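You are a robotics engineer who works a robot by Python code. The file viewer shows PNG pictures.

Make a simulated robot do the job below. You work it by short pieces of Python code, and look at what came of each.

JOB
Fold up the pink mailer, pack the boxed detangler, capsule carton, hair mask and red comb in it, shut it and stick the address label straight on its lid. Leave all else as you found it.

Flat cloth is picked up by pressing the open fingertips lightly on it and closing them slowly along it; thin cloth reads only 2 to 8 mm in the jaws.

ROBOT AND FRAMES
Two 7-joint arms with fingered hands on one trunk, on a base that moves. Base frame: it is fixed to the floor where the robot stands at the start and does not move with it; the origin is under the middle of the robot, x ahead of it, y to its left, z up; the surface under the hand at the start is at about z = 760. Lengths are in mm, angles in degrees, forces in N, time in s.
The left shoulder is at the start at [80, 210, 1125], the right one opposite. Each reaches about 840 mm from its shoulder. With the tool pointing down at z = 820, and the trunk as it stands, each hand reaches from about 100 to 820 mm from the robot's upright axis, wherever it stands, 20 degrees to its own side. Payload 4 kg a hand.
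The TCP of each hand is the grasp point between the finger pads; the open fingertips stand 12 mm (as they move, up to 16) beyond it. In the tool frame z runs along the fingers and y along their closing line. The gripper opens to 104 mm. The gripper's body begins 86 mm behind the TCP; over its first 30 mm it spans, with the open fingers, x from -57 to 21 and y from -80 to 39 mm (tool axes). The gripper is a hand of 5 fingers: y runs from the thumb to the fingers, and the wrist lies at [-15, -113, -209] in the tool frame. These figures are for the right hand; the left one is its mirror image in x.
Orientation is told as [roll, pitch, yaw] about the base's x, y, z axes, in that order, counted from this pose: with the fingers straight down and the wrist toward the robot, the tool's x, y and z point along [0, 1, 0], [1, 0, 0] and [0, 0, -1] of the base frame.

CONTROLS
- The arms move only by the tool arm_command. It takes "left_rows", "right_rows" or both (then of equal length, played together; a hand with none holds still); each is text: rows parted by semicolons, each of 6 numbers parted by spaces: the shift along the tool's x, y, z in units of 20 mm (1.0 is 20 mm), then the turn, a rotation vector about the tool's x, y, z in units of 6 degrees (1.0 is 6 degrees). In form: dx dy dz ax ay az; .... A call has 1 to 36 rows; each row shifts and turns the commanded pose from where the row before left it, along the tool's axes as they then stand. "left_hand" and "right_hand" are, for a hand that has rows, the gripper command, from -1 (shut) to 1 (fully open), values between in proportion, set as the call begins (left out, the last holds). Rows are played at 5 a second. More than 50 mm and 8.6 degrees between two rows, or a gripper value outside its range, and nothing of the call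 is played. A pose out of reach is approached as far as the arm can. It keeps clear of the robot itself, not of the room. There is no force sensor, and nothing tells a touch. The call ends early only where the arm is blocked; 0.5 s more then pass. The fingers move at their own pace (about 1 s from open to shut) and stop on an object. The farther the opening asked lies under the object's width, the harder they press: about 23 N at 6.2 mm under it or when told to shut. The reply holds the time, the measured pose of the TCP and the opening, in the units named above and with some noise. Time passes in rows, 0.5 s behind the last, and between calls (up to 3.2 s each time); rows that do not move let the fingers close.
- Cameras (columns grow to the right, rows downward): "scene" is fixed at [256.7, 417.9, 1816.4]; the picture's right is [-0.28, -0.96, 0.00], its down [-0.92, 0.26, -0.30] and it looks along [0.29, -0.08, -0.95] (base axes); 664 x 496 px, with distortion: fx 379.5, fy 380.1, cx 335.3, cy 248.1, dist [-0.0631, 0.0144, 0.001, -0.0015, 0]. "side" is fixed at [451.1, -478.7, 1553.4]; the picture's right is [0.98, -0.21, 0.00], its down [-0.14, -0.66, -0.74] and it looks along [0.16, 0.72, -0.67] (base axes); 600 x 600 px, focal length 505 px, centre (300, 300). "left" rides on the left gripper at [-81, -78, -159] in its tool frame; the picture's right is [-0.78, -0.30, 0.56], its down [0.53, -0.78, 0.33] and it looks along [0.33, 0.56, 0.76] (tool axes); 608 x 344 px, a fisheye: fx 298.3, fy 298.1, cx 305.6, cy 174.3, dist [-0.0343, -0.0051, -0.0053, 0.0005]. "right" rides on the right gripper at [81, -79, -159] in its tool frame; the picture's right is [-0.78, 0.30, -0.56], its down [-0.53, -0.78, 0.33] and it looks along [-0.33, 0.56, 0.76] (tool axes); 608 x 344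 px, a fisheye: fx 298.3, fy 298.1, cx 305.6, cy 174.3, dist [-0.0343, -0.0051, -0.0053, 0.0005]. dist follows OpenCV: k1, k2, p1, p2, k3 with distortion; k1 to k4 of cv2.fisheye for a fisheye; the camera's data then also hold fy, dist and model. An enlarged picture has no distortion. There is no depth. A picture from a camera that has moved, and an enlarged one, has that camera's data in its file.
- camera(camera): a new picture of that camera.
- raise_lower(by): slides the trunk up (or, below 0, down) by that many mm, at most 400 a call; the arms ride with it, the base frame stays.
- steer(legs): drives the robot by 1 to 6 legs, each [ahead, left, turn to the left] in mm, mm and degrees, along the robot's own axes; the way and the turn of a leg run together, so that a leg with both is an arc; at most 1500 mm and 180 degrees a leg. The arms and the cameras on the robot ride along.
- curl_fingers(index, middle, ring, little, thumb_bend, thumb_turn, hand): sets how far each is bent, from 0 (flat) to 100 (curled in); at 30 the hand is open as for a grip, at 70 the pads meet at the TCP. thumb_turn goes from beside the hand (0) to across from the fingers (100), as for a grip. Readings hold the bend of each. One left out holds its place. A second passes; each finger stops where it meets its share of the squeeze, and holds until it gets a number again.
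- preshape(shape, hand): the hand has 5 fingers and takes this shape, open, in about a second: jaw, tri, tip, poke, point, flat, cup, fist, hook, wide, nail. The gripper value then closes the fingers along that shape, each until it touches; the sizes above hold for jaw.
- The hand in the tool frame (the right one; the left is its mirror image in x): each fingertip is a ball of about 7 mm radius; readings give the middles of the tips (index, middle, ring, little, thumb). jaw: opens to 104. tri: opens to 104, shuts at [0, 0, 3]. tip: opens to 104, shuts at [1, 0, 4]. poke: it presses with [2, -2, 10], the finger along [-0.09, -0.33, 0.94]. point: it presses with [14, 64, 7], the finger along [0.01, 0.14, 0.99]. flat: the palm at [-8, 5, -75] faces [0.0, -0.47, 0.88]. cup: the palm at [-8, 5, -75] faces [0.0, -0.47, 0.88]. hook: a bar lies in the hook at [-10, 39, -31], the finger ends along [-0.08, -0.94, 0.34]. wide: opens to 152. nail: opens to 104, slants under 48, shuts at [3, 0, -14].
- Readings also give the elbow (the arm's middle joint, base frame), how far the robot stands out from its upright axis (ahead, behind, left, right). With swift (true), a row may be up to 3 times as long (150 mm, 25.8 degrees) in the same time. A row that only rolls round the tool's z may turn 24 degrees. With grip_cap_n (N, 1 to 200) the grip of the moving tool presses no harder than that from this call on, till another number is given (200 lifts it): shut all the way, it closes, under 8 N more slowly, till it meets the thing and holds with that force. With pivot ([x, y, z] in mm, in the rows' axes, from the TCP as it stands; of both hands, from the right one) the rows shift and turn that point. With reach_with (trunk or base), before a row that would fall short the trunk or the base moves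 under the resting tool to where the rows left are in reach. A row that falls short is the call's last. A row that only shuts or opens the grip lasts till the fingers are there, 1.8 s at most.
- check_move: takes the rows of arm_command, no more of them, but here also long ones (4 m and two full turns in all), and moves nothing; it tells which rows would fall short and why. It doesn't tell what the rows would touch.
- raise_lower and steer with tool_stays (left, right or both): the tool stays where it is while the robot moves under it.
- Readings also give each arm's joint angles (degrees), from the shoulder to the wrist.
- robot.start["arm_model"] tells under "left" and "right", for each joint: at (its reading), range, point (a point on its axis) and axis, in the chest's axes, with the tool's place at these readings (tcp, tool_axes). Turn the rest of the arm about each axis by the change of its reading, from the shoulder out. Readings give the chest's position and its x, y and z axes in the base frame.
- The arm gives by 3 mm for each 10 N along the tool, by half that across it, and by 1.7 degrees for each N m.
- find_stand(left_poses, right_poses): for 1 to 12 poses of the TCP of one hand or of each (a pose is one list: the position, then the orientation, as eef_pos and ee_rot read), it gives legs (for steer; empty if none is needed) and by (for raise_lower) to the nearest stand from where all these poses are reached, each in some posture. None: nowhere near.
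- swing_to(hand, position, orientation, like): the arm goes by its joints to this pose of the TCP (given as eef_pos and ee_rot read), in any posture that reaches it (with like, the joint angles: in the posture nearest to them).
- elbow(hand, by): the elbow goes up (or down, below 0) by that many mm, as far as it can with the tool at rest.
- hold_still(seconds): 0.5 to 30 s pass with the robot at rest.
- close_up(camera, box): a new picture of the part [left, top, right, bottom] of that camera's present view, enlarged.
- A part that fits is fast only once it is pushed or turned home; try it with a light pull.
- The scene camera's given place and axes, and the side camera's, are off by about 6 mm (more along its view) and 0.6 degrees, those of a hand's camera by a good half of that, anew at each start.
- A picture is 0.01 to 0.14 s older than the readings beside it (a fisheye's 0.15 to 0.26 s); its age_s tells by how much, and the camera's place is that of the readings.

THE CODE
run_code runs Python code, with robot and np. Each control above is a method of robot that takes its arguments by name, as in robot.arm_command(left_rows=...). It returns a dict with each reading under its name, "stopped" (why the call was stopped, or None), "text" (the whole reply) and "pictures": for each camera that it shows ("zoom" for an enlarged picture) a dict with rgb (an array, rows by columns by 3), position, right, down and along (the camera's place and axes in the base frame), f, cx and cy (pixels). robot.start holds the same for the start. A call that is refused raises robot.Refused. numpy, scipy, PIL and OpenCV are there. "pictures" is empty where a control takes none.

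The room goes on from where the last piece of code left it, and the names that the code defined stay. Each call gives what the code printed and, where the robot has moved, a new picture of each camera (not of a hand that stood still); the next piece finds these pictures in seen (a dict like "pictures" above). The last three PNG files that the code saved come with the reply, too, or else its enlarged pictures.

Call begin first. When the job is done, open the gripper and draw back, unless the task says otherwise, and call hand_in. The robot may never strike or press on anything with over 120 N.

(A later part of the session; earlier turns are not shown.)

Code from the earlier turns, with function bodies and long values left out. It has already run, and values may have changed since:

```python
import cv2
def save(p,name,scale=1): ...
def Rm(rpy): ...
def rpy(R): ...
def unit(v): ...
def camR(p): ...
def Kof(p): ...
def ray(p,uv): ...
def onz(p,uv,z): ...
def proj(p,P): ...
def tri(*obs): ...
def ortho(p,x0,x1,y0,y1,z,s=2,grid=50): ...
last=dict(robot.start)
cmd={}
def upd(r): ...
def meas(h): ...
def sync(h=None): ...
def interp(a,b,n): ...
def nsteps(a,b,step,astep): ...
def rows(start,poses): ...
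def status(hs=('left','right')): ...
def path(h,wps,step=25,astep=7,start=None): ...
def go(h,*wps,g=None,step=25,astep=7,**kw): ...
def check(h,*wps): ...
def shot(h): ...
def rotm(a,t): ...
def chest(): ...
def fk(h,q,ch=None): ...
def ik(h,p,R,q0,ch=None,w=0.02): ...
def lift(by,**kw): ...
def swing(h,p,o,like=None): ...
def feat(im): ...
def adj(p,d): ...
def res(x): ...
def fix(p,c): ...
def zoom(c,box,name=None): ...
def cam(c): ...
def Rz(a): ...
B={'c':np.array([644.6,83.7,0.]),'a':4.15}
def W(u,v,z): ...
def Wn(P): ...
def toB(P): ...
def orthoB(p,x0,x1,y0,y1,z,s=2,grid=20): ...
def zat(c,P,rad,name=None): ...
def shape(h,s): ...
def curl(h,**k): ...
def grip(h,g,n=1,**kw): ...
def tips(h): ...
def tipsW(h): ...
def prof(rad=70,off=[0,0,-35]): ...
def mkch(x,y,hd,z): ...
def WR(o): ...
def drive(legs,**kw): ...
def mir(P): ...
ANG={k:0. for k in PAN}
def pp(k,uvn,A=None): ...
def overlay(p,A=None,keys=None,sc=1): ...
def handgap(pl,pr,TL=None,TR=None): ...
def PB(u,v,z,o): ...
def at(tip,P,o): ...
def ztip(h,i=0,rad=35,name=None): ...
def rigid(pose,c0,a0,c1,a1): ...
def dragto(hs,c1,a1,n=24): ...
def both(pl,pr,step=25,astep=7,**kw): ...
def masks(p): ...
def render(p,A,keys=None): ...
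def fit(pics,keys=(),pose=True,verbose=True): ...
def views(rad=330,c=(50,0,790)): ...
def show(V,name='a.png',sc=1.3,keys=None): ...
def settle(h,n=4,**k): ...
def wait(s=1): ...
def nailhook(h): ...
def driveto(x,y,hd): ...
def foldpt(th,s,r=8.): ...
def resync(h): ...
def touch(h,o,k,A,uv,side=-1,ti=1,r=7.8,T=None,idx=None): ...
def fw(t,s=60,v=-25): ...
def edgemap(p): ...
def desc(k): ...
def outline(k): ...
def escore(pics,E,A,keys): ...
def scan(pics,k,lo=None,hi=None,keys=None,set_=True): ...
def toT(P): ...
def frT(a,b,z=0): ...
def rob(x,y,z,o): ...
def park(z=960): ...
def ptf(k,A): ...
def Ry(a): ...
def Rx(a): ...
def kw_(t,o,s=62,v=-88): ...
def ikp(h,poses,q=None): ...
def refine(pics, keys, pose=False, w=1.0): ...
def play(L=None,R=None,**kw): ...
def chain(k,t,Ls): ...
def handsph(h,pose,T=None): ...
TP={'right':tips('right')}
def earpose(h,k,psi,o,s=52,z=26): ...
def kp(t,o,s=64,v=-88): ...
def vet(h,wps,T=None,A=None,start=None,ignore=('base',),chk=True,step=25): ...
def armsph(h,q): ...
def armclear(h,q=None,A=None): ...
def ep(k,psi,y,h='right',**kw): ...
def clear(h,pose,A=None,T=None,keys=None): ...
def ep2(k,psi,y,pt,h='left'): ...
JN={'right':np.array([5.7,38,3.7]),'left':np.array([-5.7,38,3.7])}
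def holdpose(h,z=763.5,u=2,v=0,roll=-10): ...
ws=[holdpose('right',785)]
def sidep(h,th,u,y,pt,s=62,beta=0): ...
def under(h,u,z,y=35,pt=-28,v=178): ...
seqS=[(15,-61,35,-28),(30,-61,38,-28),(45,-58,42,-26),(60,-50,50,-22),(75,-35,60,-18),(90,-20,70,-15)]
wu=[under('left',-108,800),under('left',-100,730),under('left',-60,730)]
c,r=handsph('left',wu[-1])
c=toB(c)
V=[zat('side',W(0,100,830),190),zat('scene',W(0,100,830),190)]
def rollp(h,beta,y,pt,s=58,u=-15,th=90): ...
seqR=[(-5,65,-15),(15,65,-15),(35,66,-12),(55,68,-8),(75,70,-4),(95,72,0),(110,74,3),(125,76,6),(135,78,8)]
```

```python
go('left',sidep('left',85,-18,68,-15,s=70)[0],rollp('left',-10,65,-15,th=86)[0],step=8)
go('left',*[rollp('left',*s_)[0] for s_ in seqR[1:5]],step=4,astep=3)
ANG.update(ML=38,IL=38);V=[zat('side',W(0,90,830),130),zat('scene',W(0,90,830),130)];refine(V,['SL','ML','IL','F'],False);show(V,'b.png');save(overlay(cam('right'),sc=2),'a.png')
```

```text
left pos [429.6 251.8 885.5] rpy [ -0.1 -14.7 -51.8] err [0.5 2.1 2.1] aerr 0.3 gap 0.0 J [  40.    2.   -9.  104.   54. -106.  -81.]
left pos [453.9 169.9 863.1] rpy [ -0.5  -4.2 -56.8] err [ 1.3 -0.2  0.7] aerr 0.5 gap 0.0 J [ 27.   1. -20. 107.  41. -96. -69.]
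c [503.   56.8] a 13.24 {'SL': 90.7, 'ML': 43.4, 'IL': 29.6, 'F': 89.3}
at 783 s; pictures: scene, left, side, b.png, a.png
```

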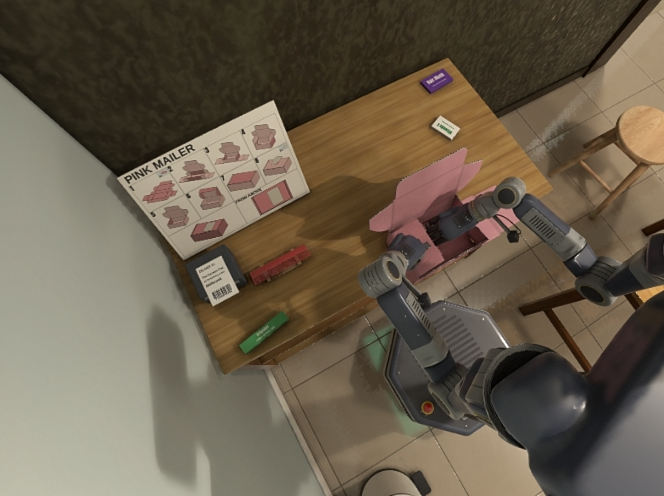

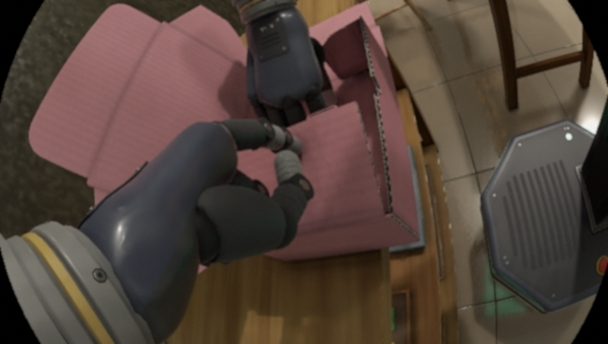

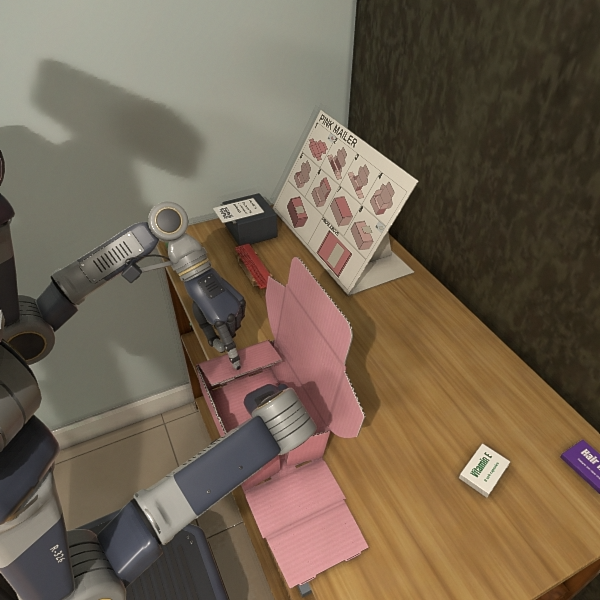

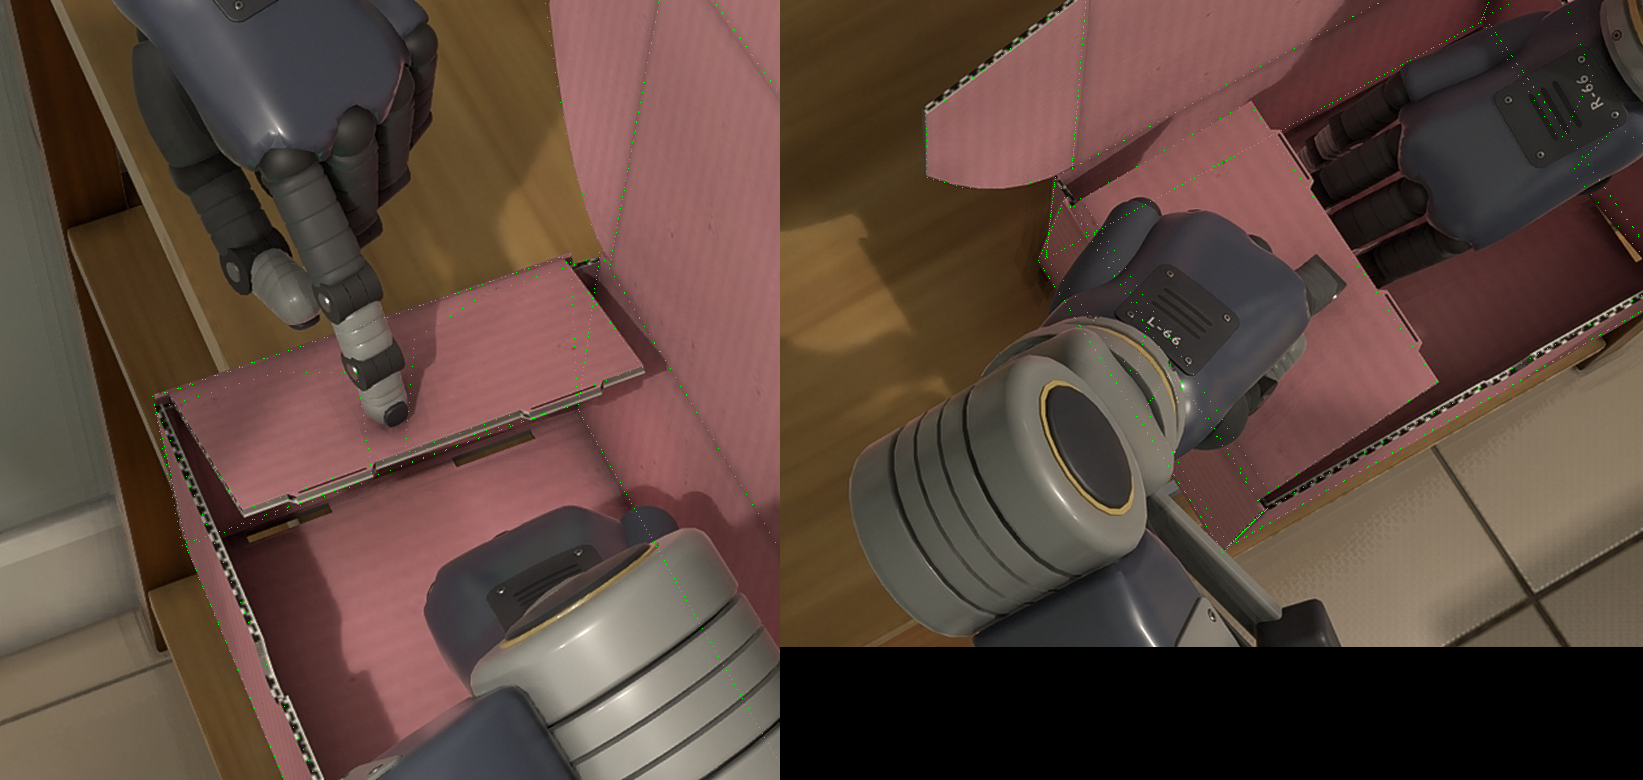

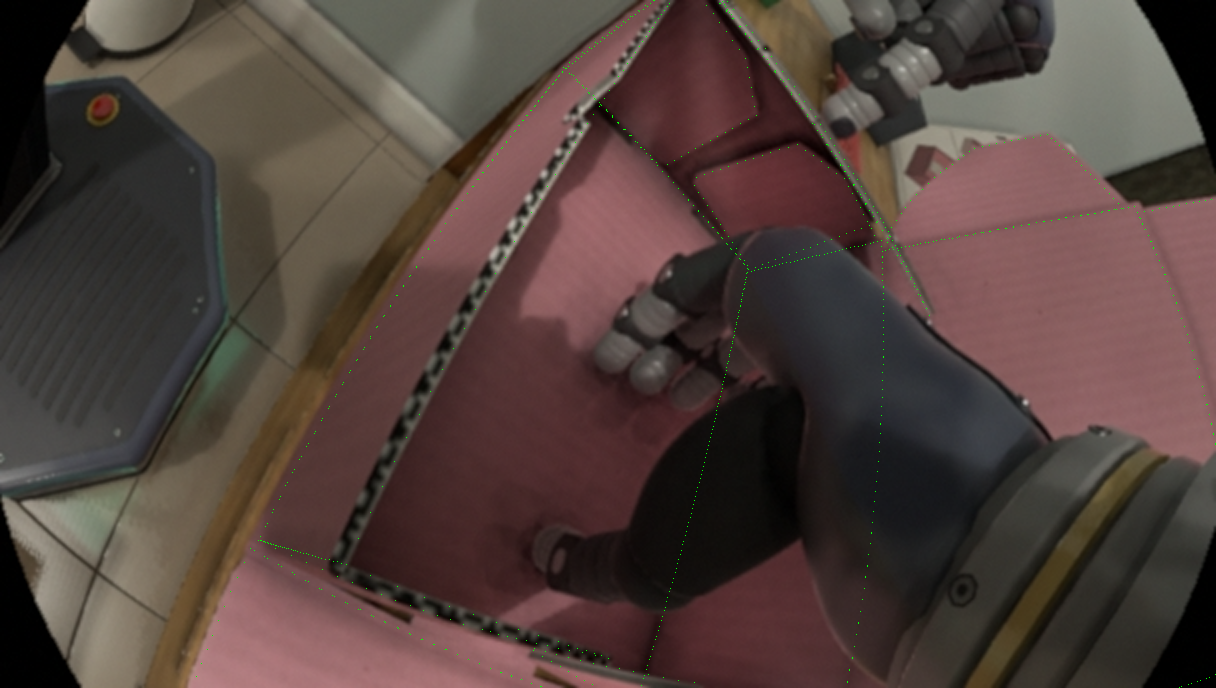

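```python
go('left',*[rollp('left',*s_)[0] for s_ in seqR[5:8]],rollp('left',130,77,10,s=55)[0],step=4,astep=3)
ANG.update(ML=68,IL=60);V=[zat('side',W(0,90,830),130),cam('right')];refine(V,['SL','ML','IL','F'],False);show(V,'a.png')
wait(20)
go('left',*[rollp('left',*s_)[0] for s_ in seqR[7:3:-1]],at(TP['left'][0],(-15,100,930),[0,-12,-68]),step=6,astep=4);wait(2)
ANG.update(SL=68,ML=45,IL=38);V=[zat('side',W(0,110,830),130),zat('scene',W(0,110,830),130),cam('right')];scan(V,'SL',55,92,keys=['SL']);scan(V,'IL',10,80);refine(V,['SL','ML','IL','F'],False);show(V[:2],'b.png')
```

```text
left pos [461.7 175.3 826.1] rpy [ -0.2   9.5 -63.6] err [ 2.5 -1.3  2.6] aerr 0.6 gap 95.7 J [ 21.   6. -26.  99.  29. -96. -68.]
c [503.   56.8] a 13.24 {'SL': 88.0, 'ML': 60.6, 'IL': 64.4, 'F': 89.3}
left pos [442.7 209.9 917.2] rpy [  0.1 -12.  -54.5] err [1.  1.1 0.5] aerr 0.3 gap 96.4 J [  33.    4.  -12.  111.   52. -105.  -70.]
SL [(67.5, 0.59), (72.0, 0.49), (75.5, 0.48)]
IL [(53.0, 0.62), (57.0, 0.45), (66.0, 0.34)]
c [503.   56.8] a 13.24 {'SL': 67.5, 'ML': 66.0, 'IL': 29.8, 'F': 89.6}
at 814 s; pictures: scene, left, side, a.png, b.png
```

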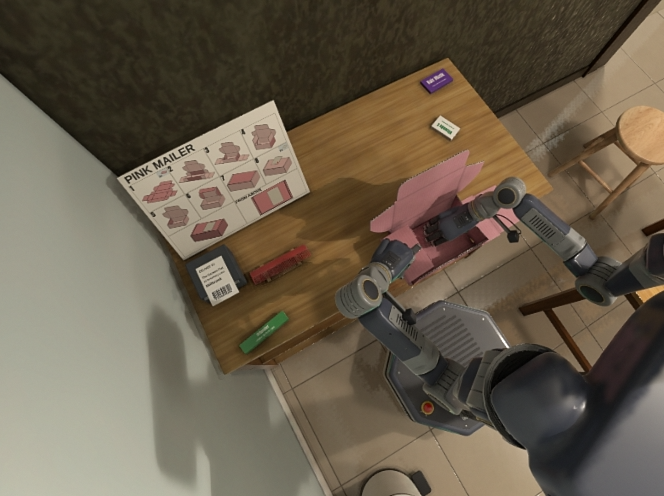

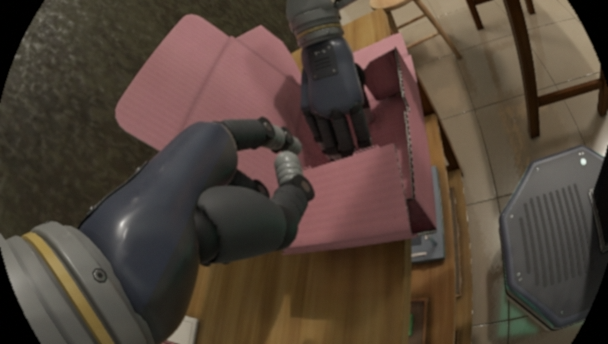

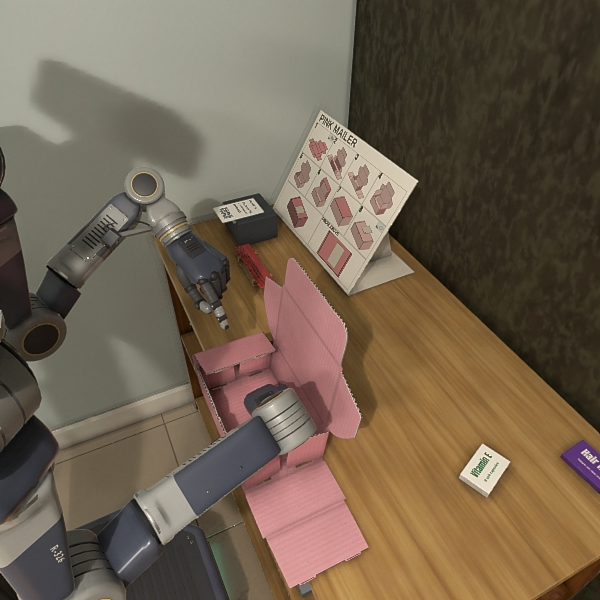

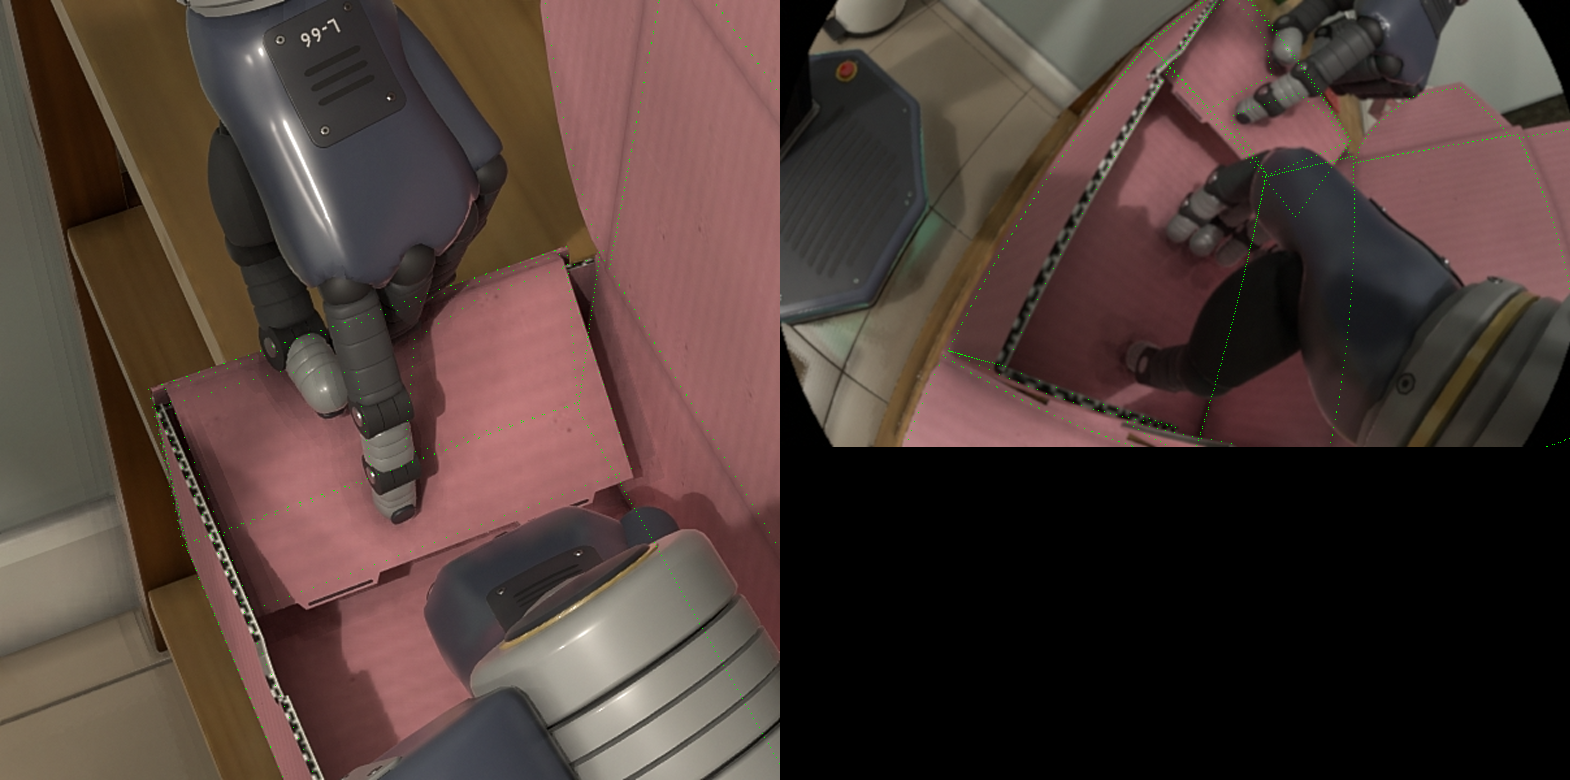

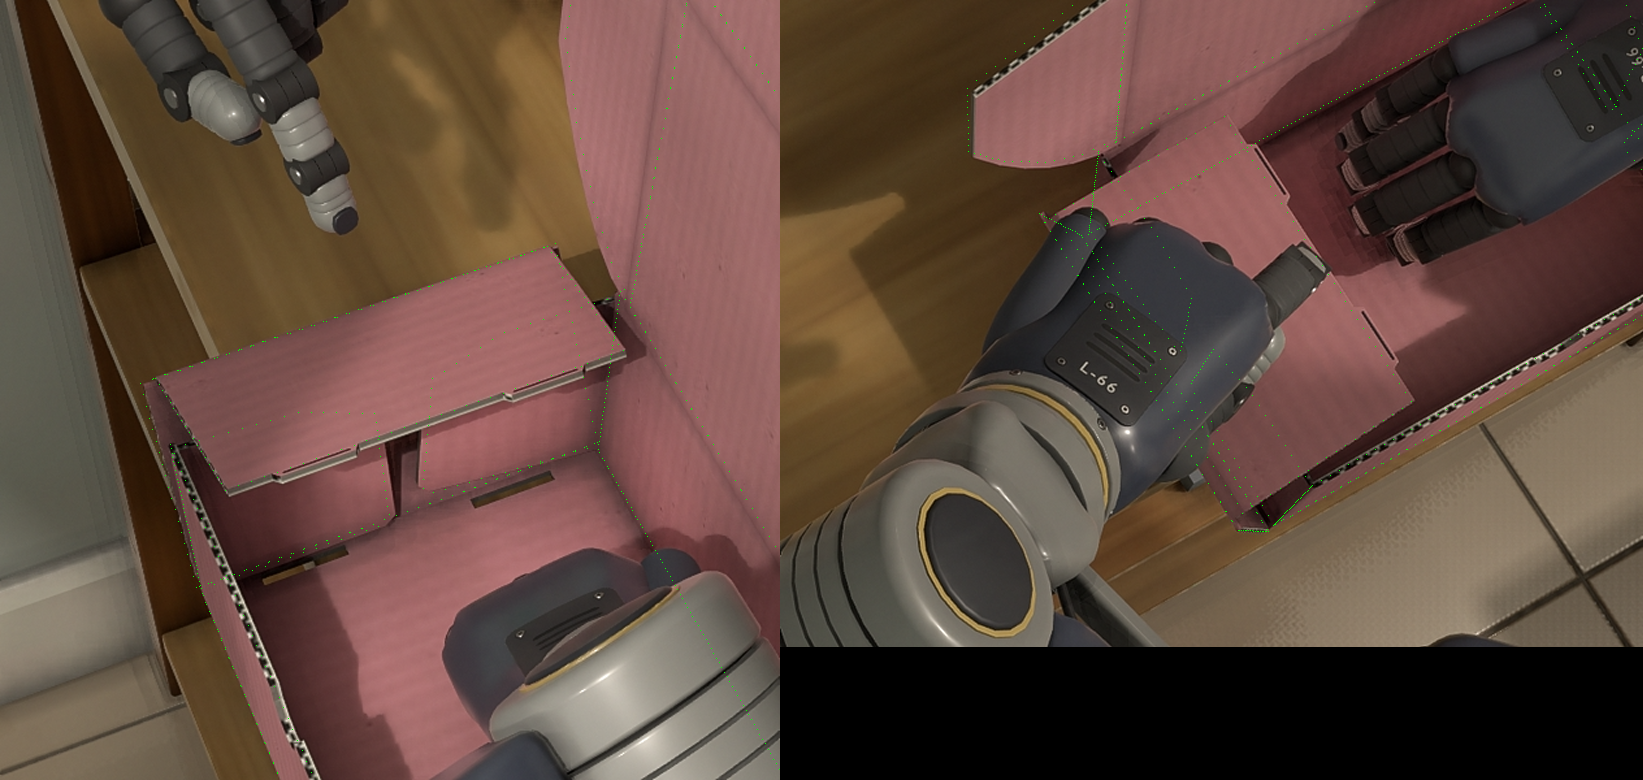

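```python
go('left',at(TP['left'][0],(-15,160,930),[0,-25,-70]))
shape('left','jaw');wait(1);grip('left',-0.3,3)
settle('left',index=40,middle=40,ring=40,little=40,thumb_bend=62,thumb_turn=100);print(tips('left'),last['left_bend'])
TB={'left':tips('left')};TB['right']=TB['left']*[-1,1,1]
def pinchp(h,th,s,pt,y=90,u=-8,r=9.3,dw=0):
    n='L' if h=='left' else 'R';sg=1 if n=='L' else -1
    return touch(h,[0,pt,-sg*y],'S'+n,dict(ANG,**{'S'+n:th}),(u,sg*(116+s)),ti=4,T=TB[h],r=r+dw)
seqB=[(60,66,-40,96),(68,66,-38,96),(80,66,-33,96),(89,66,-25,96),(89,66,-12,100),(89,64,0,112),(89,52,0,125)]
for th,s_,pt,be in seqB:
    w=pinchp('left',th,s_,pt);print(th,s_,pt,clear('left',w,dict(ANG,SL=max(th,67.5),ML=be*.55,IL=be*.45)),round(handgap(w,cmd['right'])))
ws=[pinchp('left',*s_[:3]) for s_ in seqB];pre=(ws[0][0]+W(0,15,25)-W(0,0,0),ws[0][1])
vet('left',[pre,ws[0]],chk=False);check('left',pre,*ws);ikp('left',[pre]+ws)
```

```text
left pos [434.4 262.5 905. ] rpy [ -0.1 -25.3 -56.4] err [ 1.9 -1.6  1.7] aerr 0.4 gap 96.4 J [  41.    8.   -4.   96.   66. -112.  -85.]
[[ -5.8  45.9   4.9]
 [ 11.5  45.7   3.4]
 [ 27.2  45.8   0.4]
 [ 42.7  48.1 -13.7]
 [  0.1 -18.8   2.9]] [40.0, 40.0, 40.0, 40.0, 63.0, 100.0]
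60 66 -40 {'table': 45.3, 'SL': (9.0, 69), 'IL': (-4.5, 33)} 88
68 66 -38 {'table': 50.5, 'SL': (0.5, 69), 'ML': (7.2, 69), 'IL': (-3.4, 33)} 81
80 66 -33 {'table': 56.2, 'SL': (0.5, 69), 'ML': (7.2, 69), 'IL': (3.8, 33)} 67
89 66 -25 {'table': 58.6, 'FL': (6.2, 69), 'SL': (0.5, 69), 'ML': (7.2, 69), 'IL': (4.8, 33)} 52
89 66 -12 {'table': 58.6, 'FL': (6.2, 69), 'SL': (0.5, 69), 'ML': (7.2, 69), 'IL': (-5.1, 33)} 42
89 64 0 {'table': 55.6, 'FL': (5.8, 69), 'SL': (0.5, 69), 'ML': (6.7, 68), 'IL': (-7.2, 42)} 30
89 52 0 {'table': 43.6, 'FL': (5.4, 69), 'SL': (0.5, 69), 'ML': (10.6, 67), 'IL': (-5.7, 33)} 25
left 6 rows {'table': (45.3, 5, None), 'SL': (9.0, 5, 69), 'ML': (11.2, 4, 69), 'IL': (-3.6, 5, 33)} hands 88
every row is in reach
left fingertips at the last pose, as now bent (base frame): [[477.0, 113.0, 812.0], [493.0, 117.0, 812.0], [509.0, 121.0, 816.0], [525.0, 123.0, 830.0], [467.0, 178.0, 813.0]]
   [  35.   16.  -11.   66.   75. -113. -105.] 0.0
   [  33.   16.  -12.   62.   74. -109. -109.] 0.0
   [  32.   14.  -12.   66.   73. -108. -106.] 0.0
   [  30.   12.  -14.   73.   70. -105. -102.] 0.0
   [  28.   11.  -16.   80.   64. -102.  -96.] 0.0
   [  25.   10.  -20.   88.   53. -100.  -89.] 0.0
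   [ 21.  11. -24.  92.  42. -98. -82.] 0.0
   [ 21.  10. -24.  90.  41. -96. -83.] 0.0
at 823 s; pictures: scene, left, side
```

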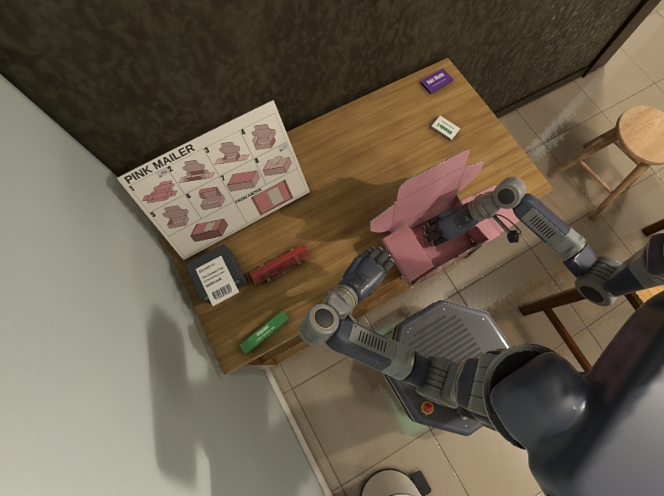

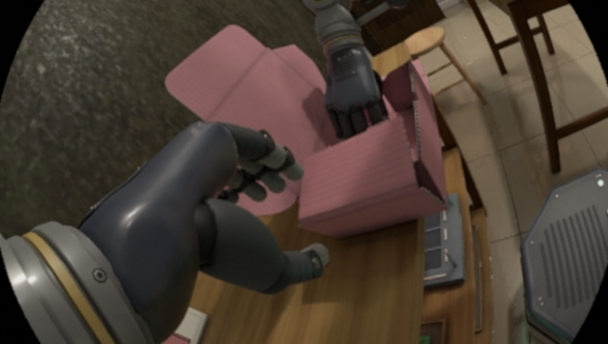

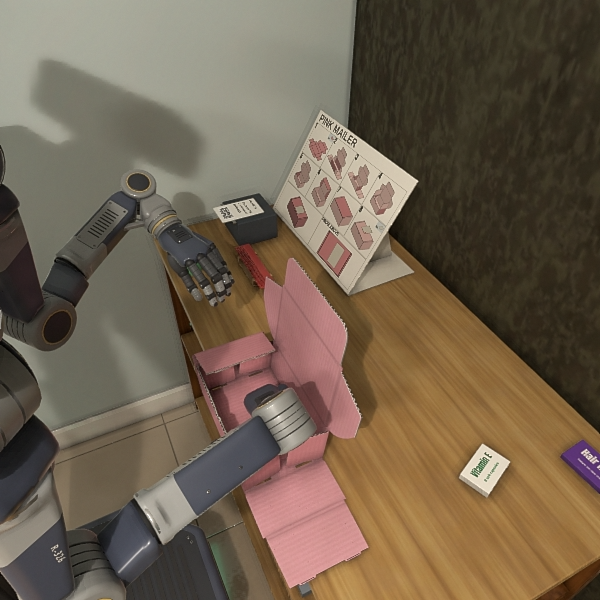

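```python
go('left',pre,step=12);go('left',*ws,step=4,astep=3)
ANG.update(SL=89,ML=70,IL=58);V=[zat('side',W(0,90,830),130),cam('right')];refine(V,['SL','ML','IL'],False);show(V,'a.png');print(toB(tipsW('left')))
settle('left',index=50,middle=50,ring=50,little=45);go('left',pinchp('left',89,38,0),step=4)
settle('left',index=58,middle=58,ring=58,little=50);go('left',pinchp('left',89,30,0),step=4)
ANG.update(SL=89,ML=85,IL=75);V=[zat('side',W(0,90,810),110),cam('right')];refine(V,['SL','ML','IL'],False);show(V,'b.png');print(toB(tipsW('left')))
```

```text
left pos [460.6 208.3 852.5] rpy [ -0.1 -40.2 -76.3] err [ 2.  -1.9 -0.1] aerr 0.5 gap 49.8 J [  38.   16.  -15.   67.   77. -112. -104.]
left pos [471.3 159.9 816.8] rpy [ -0.1  -0.3 -76.4] err [0.8 0.5 1.3] aerr 0.5 gap 49.4 J [ 24.  10. -27.  91.  42. -96. -82.]
c [503.   56.8] a 13.24 {'SL': 88.7, 'ML': 49.3, 'IL': 76.6}
[[-12.7  61.7 812.2]
 [  6.8  62.8 815.3]
 [ 20.9  62.2 817.7]
 [ 35.8  59.9 830.7]
 [ -7.7 124.3 814.5]]
left pos [472.3 161.3 803.3] rpy [  0.   -0.3 -76.5] err [1.7 2.1 1.8] aerr 0.4 gap 30.6 J [ 24.  10. -27.  89.  42. -94. -84.]
left pos [471.4 158.5 793.8] rpy [ -0.1  -0.3 -76.4] err [ 0.8 -0.6  0.3] aerr 0.5 gap 27.8 J [ 24.   9. -27.  87.  42. -93. -85.]
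c [503.   56.8] a 13.24 {'SL': 89.0, 'ML': 77.8, 'IL': 76.6}
[[-13.6  82.1 789.2]
 [  3.6  80.9 789.1]
 [ 20.   81.7 793.2]
 [ 34.6  71.7 806.1]
 [ -7.4 125.5 790.8]]
at 841 s; pictures: scene, left, side, a.png, b.png
```

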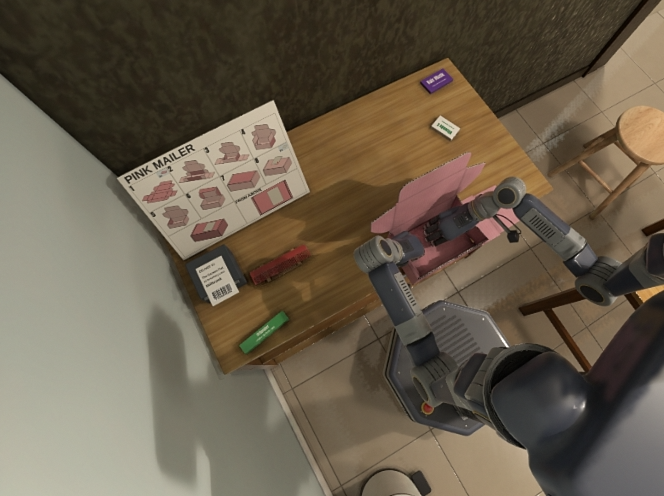

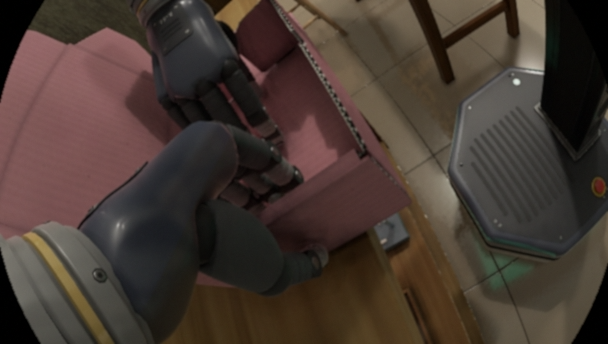

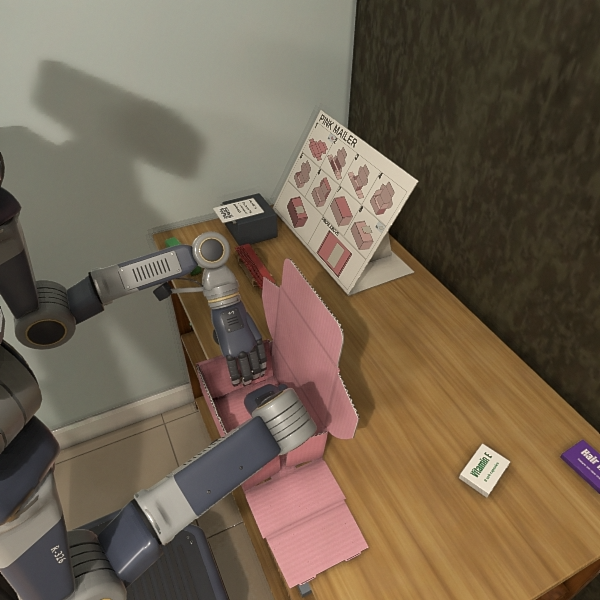

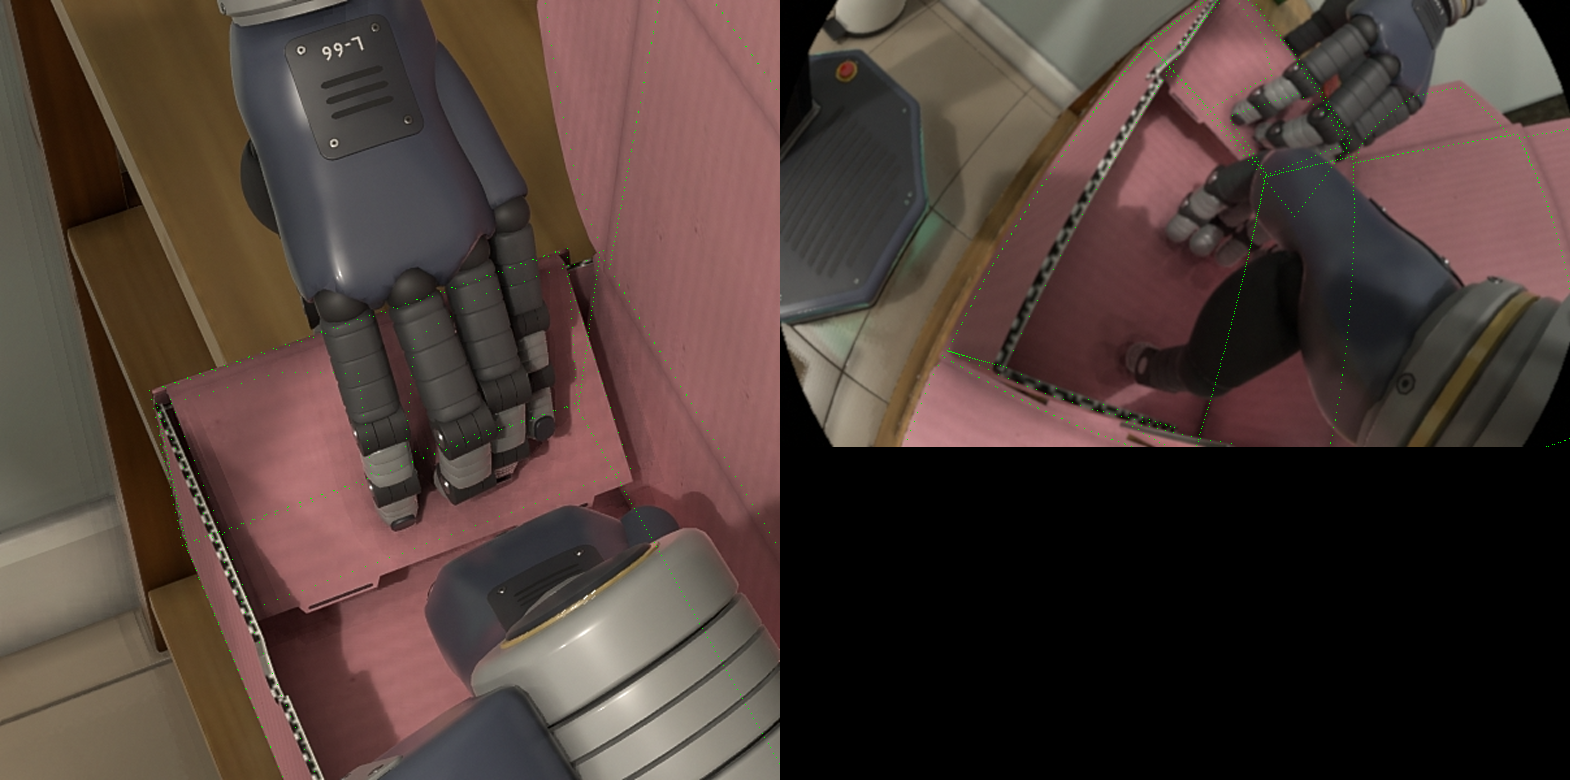

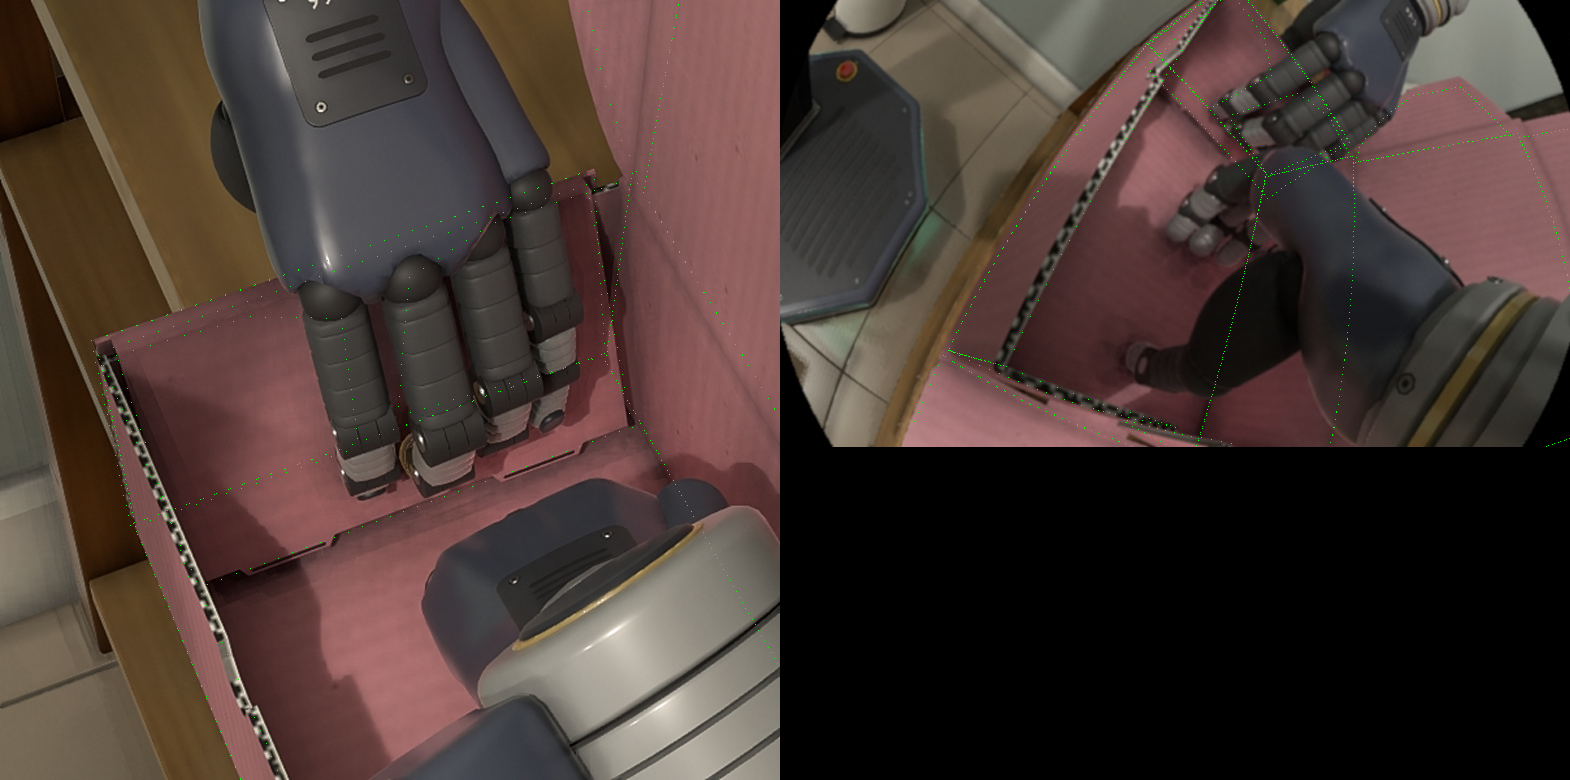

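```python
ims=[]
for b in(65,71,77):
    settle('left',index=b,middle=b,ring=b,little=min(b-8,62));print(b,last['left_bend'],toB(tipsW('left'))[:,1],last['left_finger_gap'])
    ims.append(zat('side',W(0,105,790),85)['rgb'])
ims.append(cv2.resize(zat('right',W(-30,108,775),70)['rgb'],(600,600)))
save(np.vstack([np.hstack(ims[:2]),np.hstack(ims[2:])]),'a.png');status()
```

```text
65 [65.0, 65.0, 65.0, 56.0, 66.0, 100.0] [ 92.2  91.6  90.7  76.9 123.7] 16.9
71 [71.0, 71.0, 71.0, 62.0, 68.0, 100.0] [101.5 101.2 102.9  85.7 124.7] 9.0
77 [76.0, 77.0, 76.0, 62.0, 58.0, 100.0] [111.5 111.9 110.7  84.6 132.3] 7.9
left pos [470.3 156.3 791.5] rpy [ -0.6   0.1 -76.9] err [-0.3 -2.8 -2. ] aerr 0.6 gap 7.9 J [ 24.   9. -27.  87.  41. -93. -85.]
right pos [518.2  24.  775.9] rpy [-10.2  -0.8 103.2] err [-0.3  2.6  7.8] aerr 0.8 gap 60.5 J [ 45.   5. -59.  89.  40. -74. -83.]
at 853 s; pictures: scene, left, side, a.png
```

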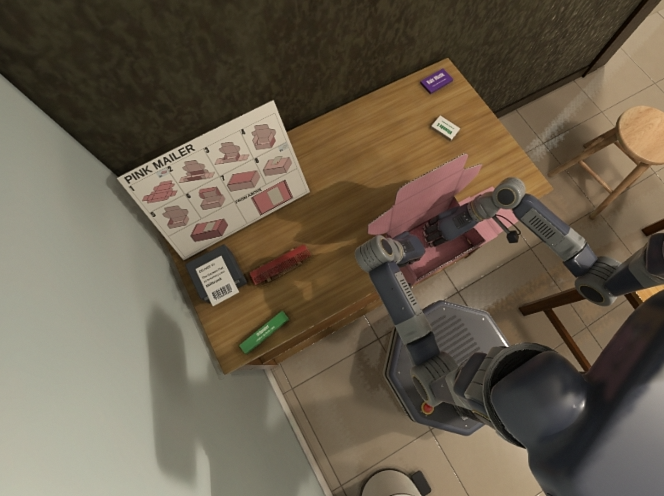

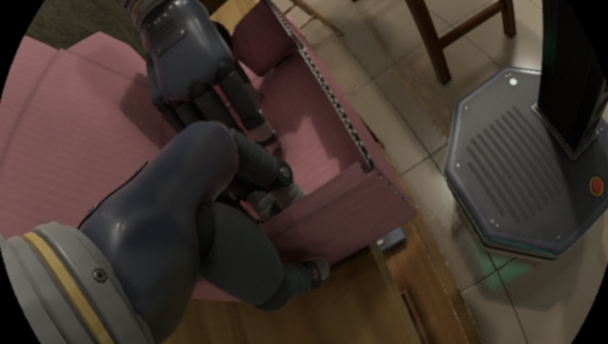

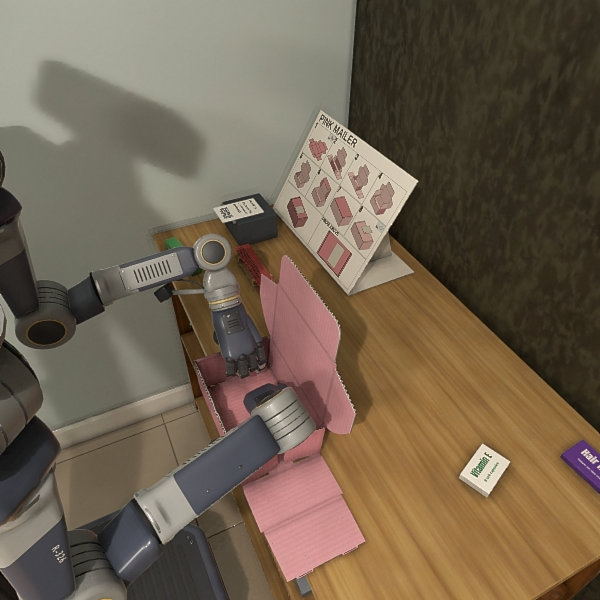

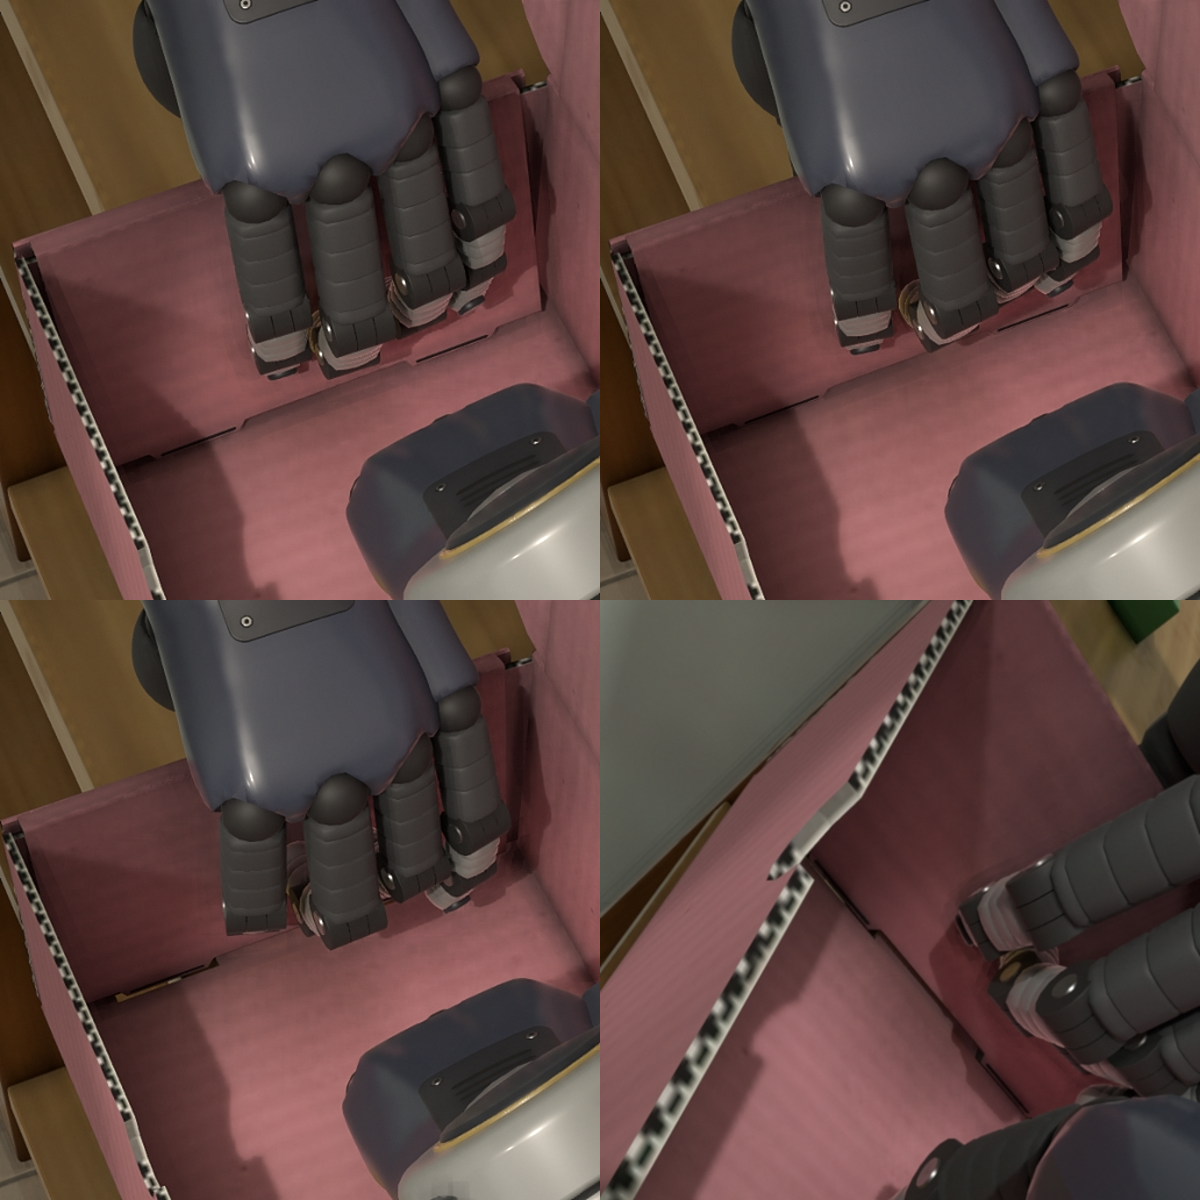

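```python
settle('left',index=55,middle=55,ring=55,little=50);settle('left',thumb_bend=48)
go('left',(cmd['left'][0]+[0,0,85],None),step=10);go('left',PB(-90,250,900,[0,-20,-50]))
B['c']=B['c']+Rz(13)@[0,7,0];ANG.update(SL=89,ML=90,IL=90,K=86,KL=90,FL=90)
V=views(260,(0,0,820));fit(V);scan(V,'K',keys=desc('K'));refine(V,['SL','F','K','lid'],True);show(V,'b.png')
p=zat('side',W(0,108,790),90,'a.png');save(zat('right',W(-10,108,780),70),'c.png')
```

```text
left pos [469.7 158.5 878.8] rpy [ -0.3   0.  -76.6] err [-0.9 -0.6  0.3] aerr 0.3 gap 48.6 J [  23.   14.  -26.   99.   45. -105.  -73.]
left pos [357.6 277.7 899.3] rpy [ -0.3 -20.4 -36.3] err [-0.5 -1.8 -0.7] aerr 0.6 gap 48.3 J [  52.   -9.    4.  114.   61. -111.  -86.]
fit c [502.9  63.8] a 13.24 {} 4289
K [(85.5, 0.61), (104.5, 0.43), (106.5, 0.34)]
c [501.1  63. ] a 13.63 {'SL': 89.6, 'F': 89.1, 'K': 85.2, 'lid': -2.4}
at 863 s; pictures: scene, left, side, b.png, a.png, c.png
```

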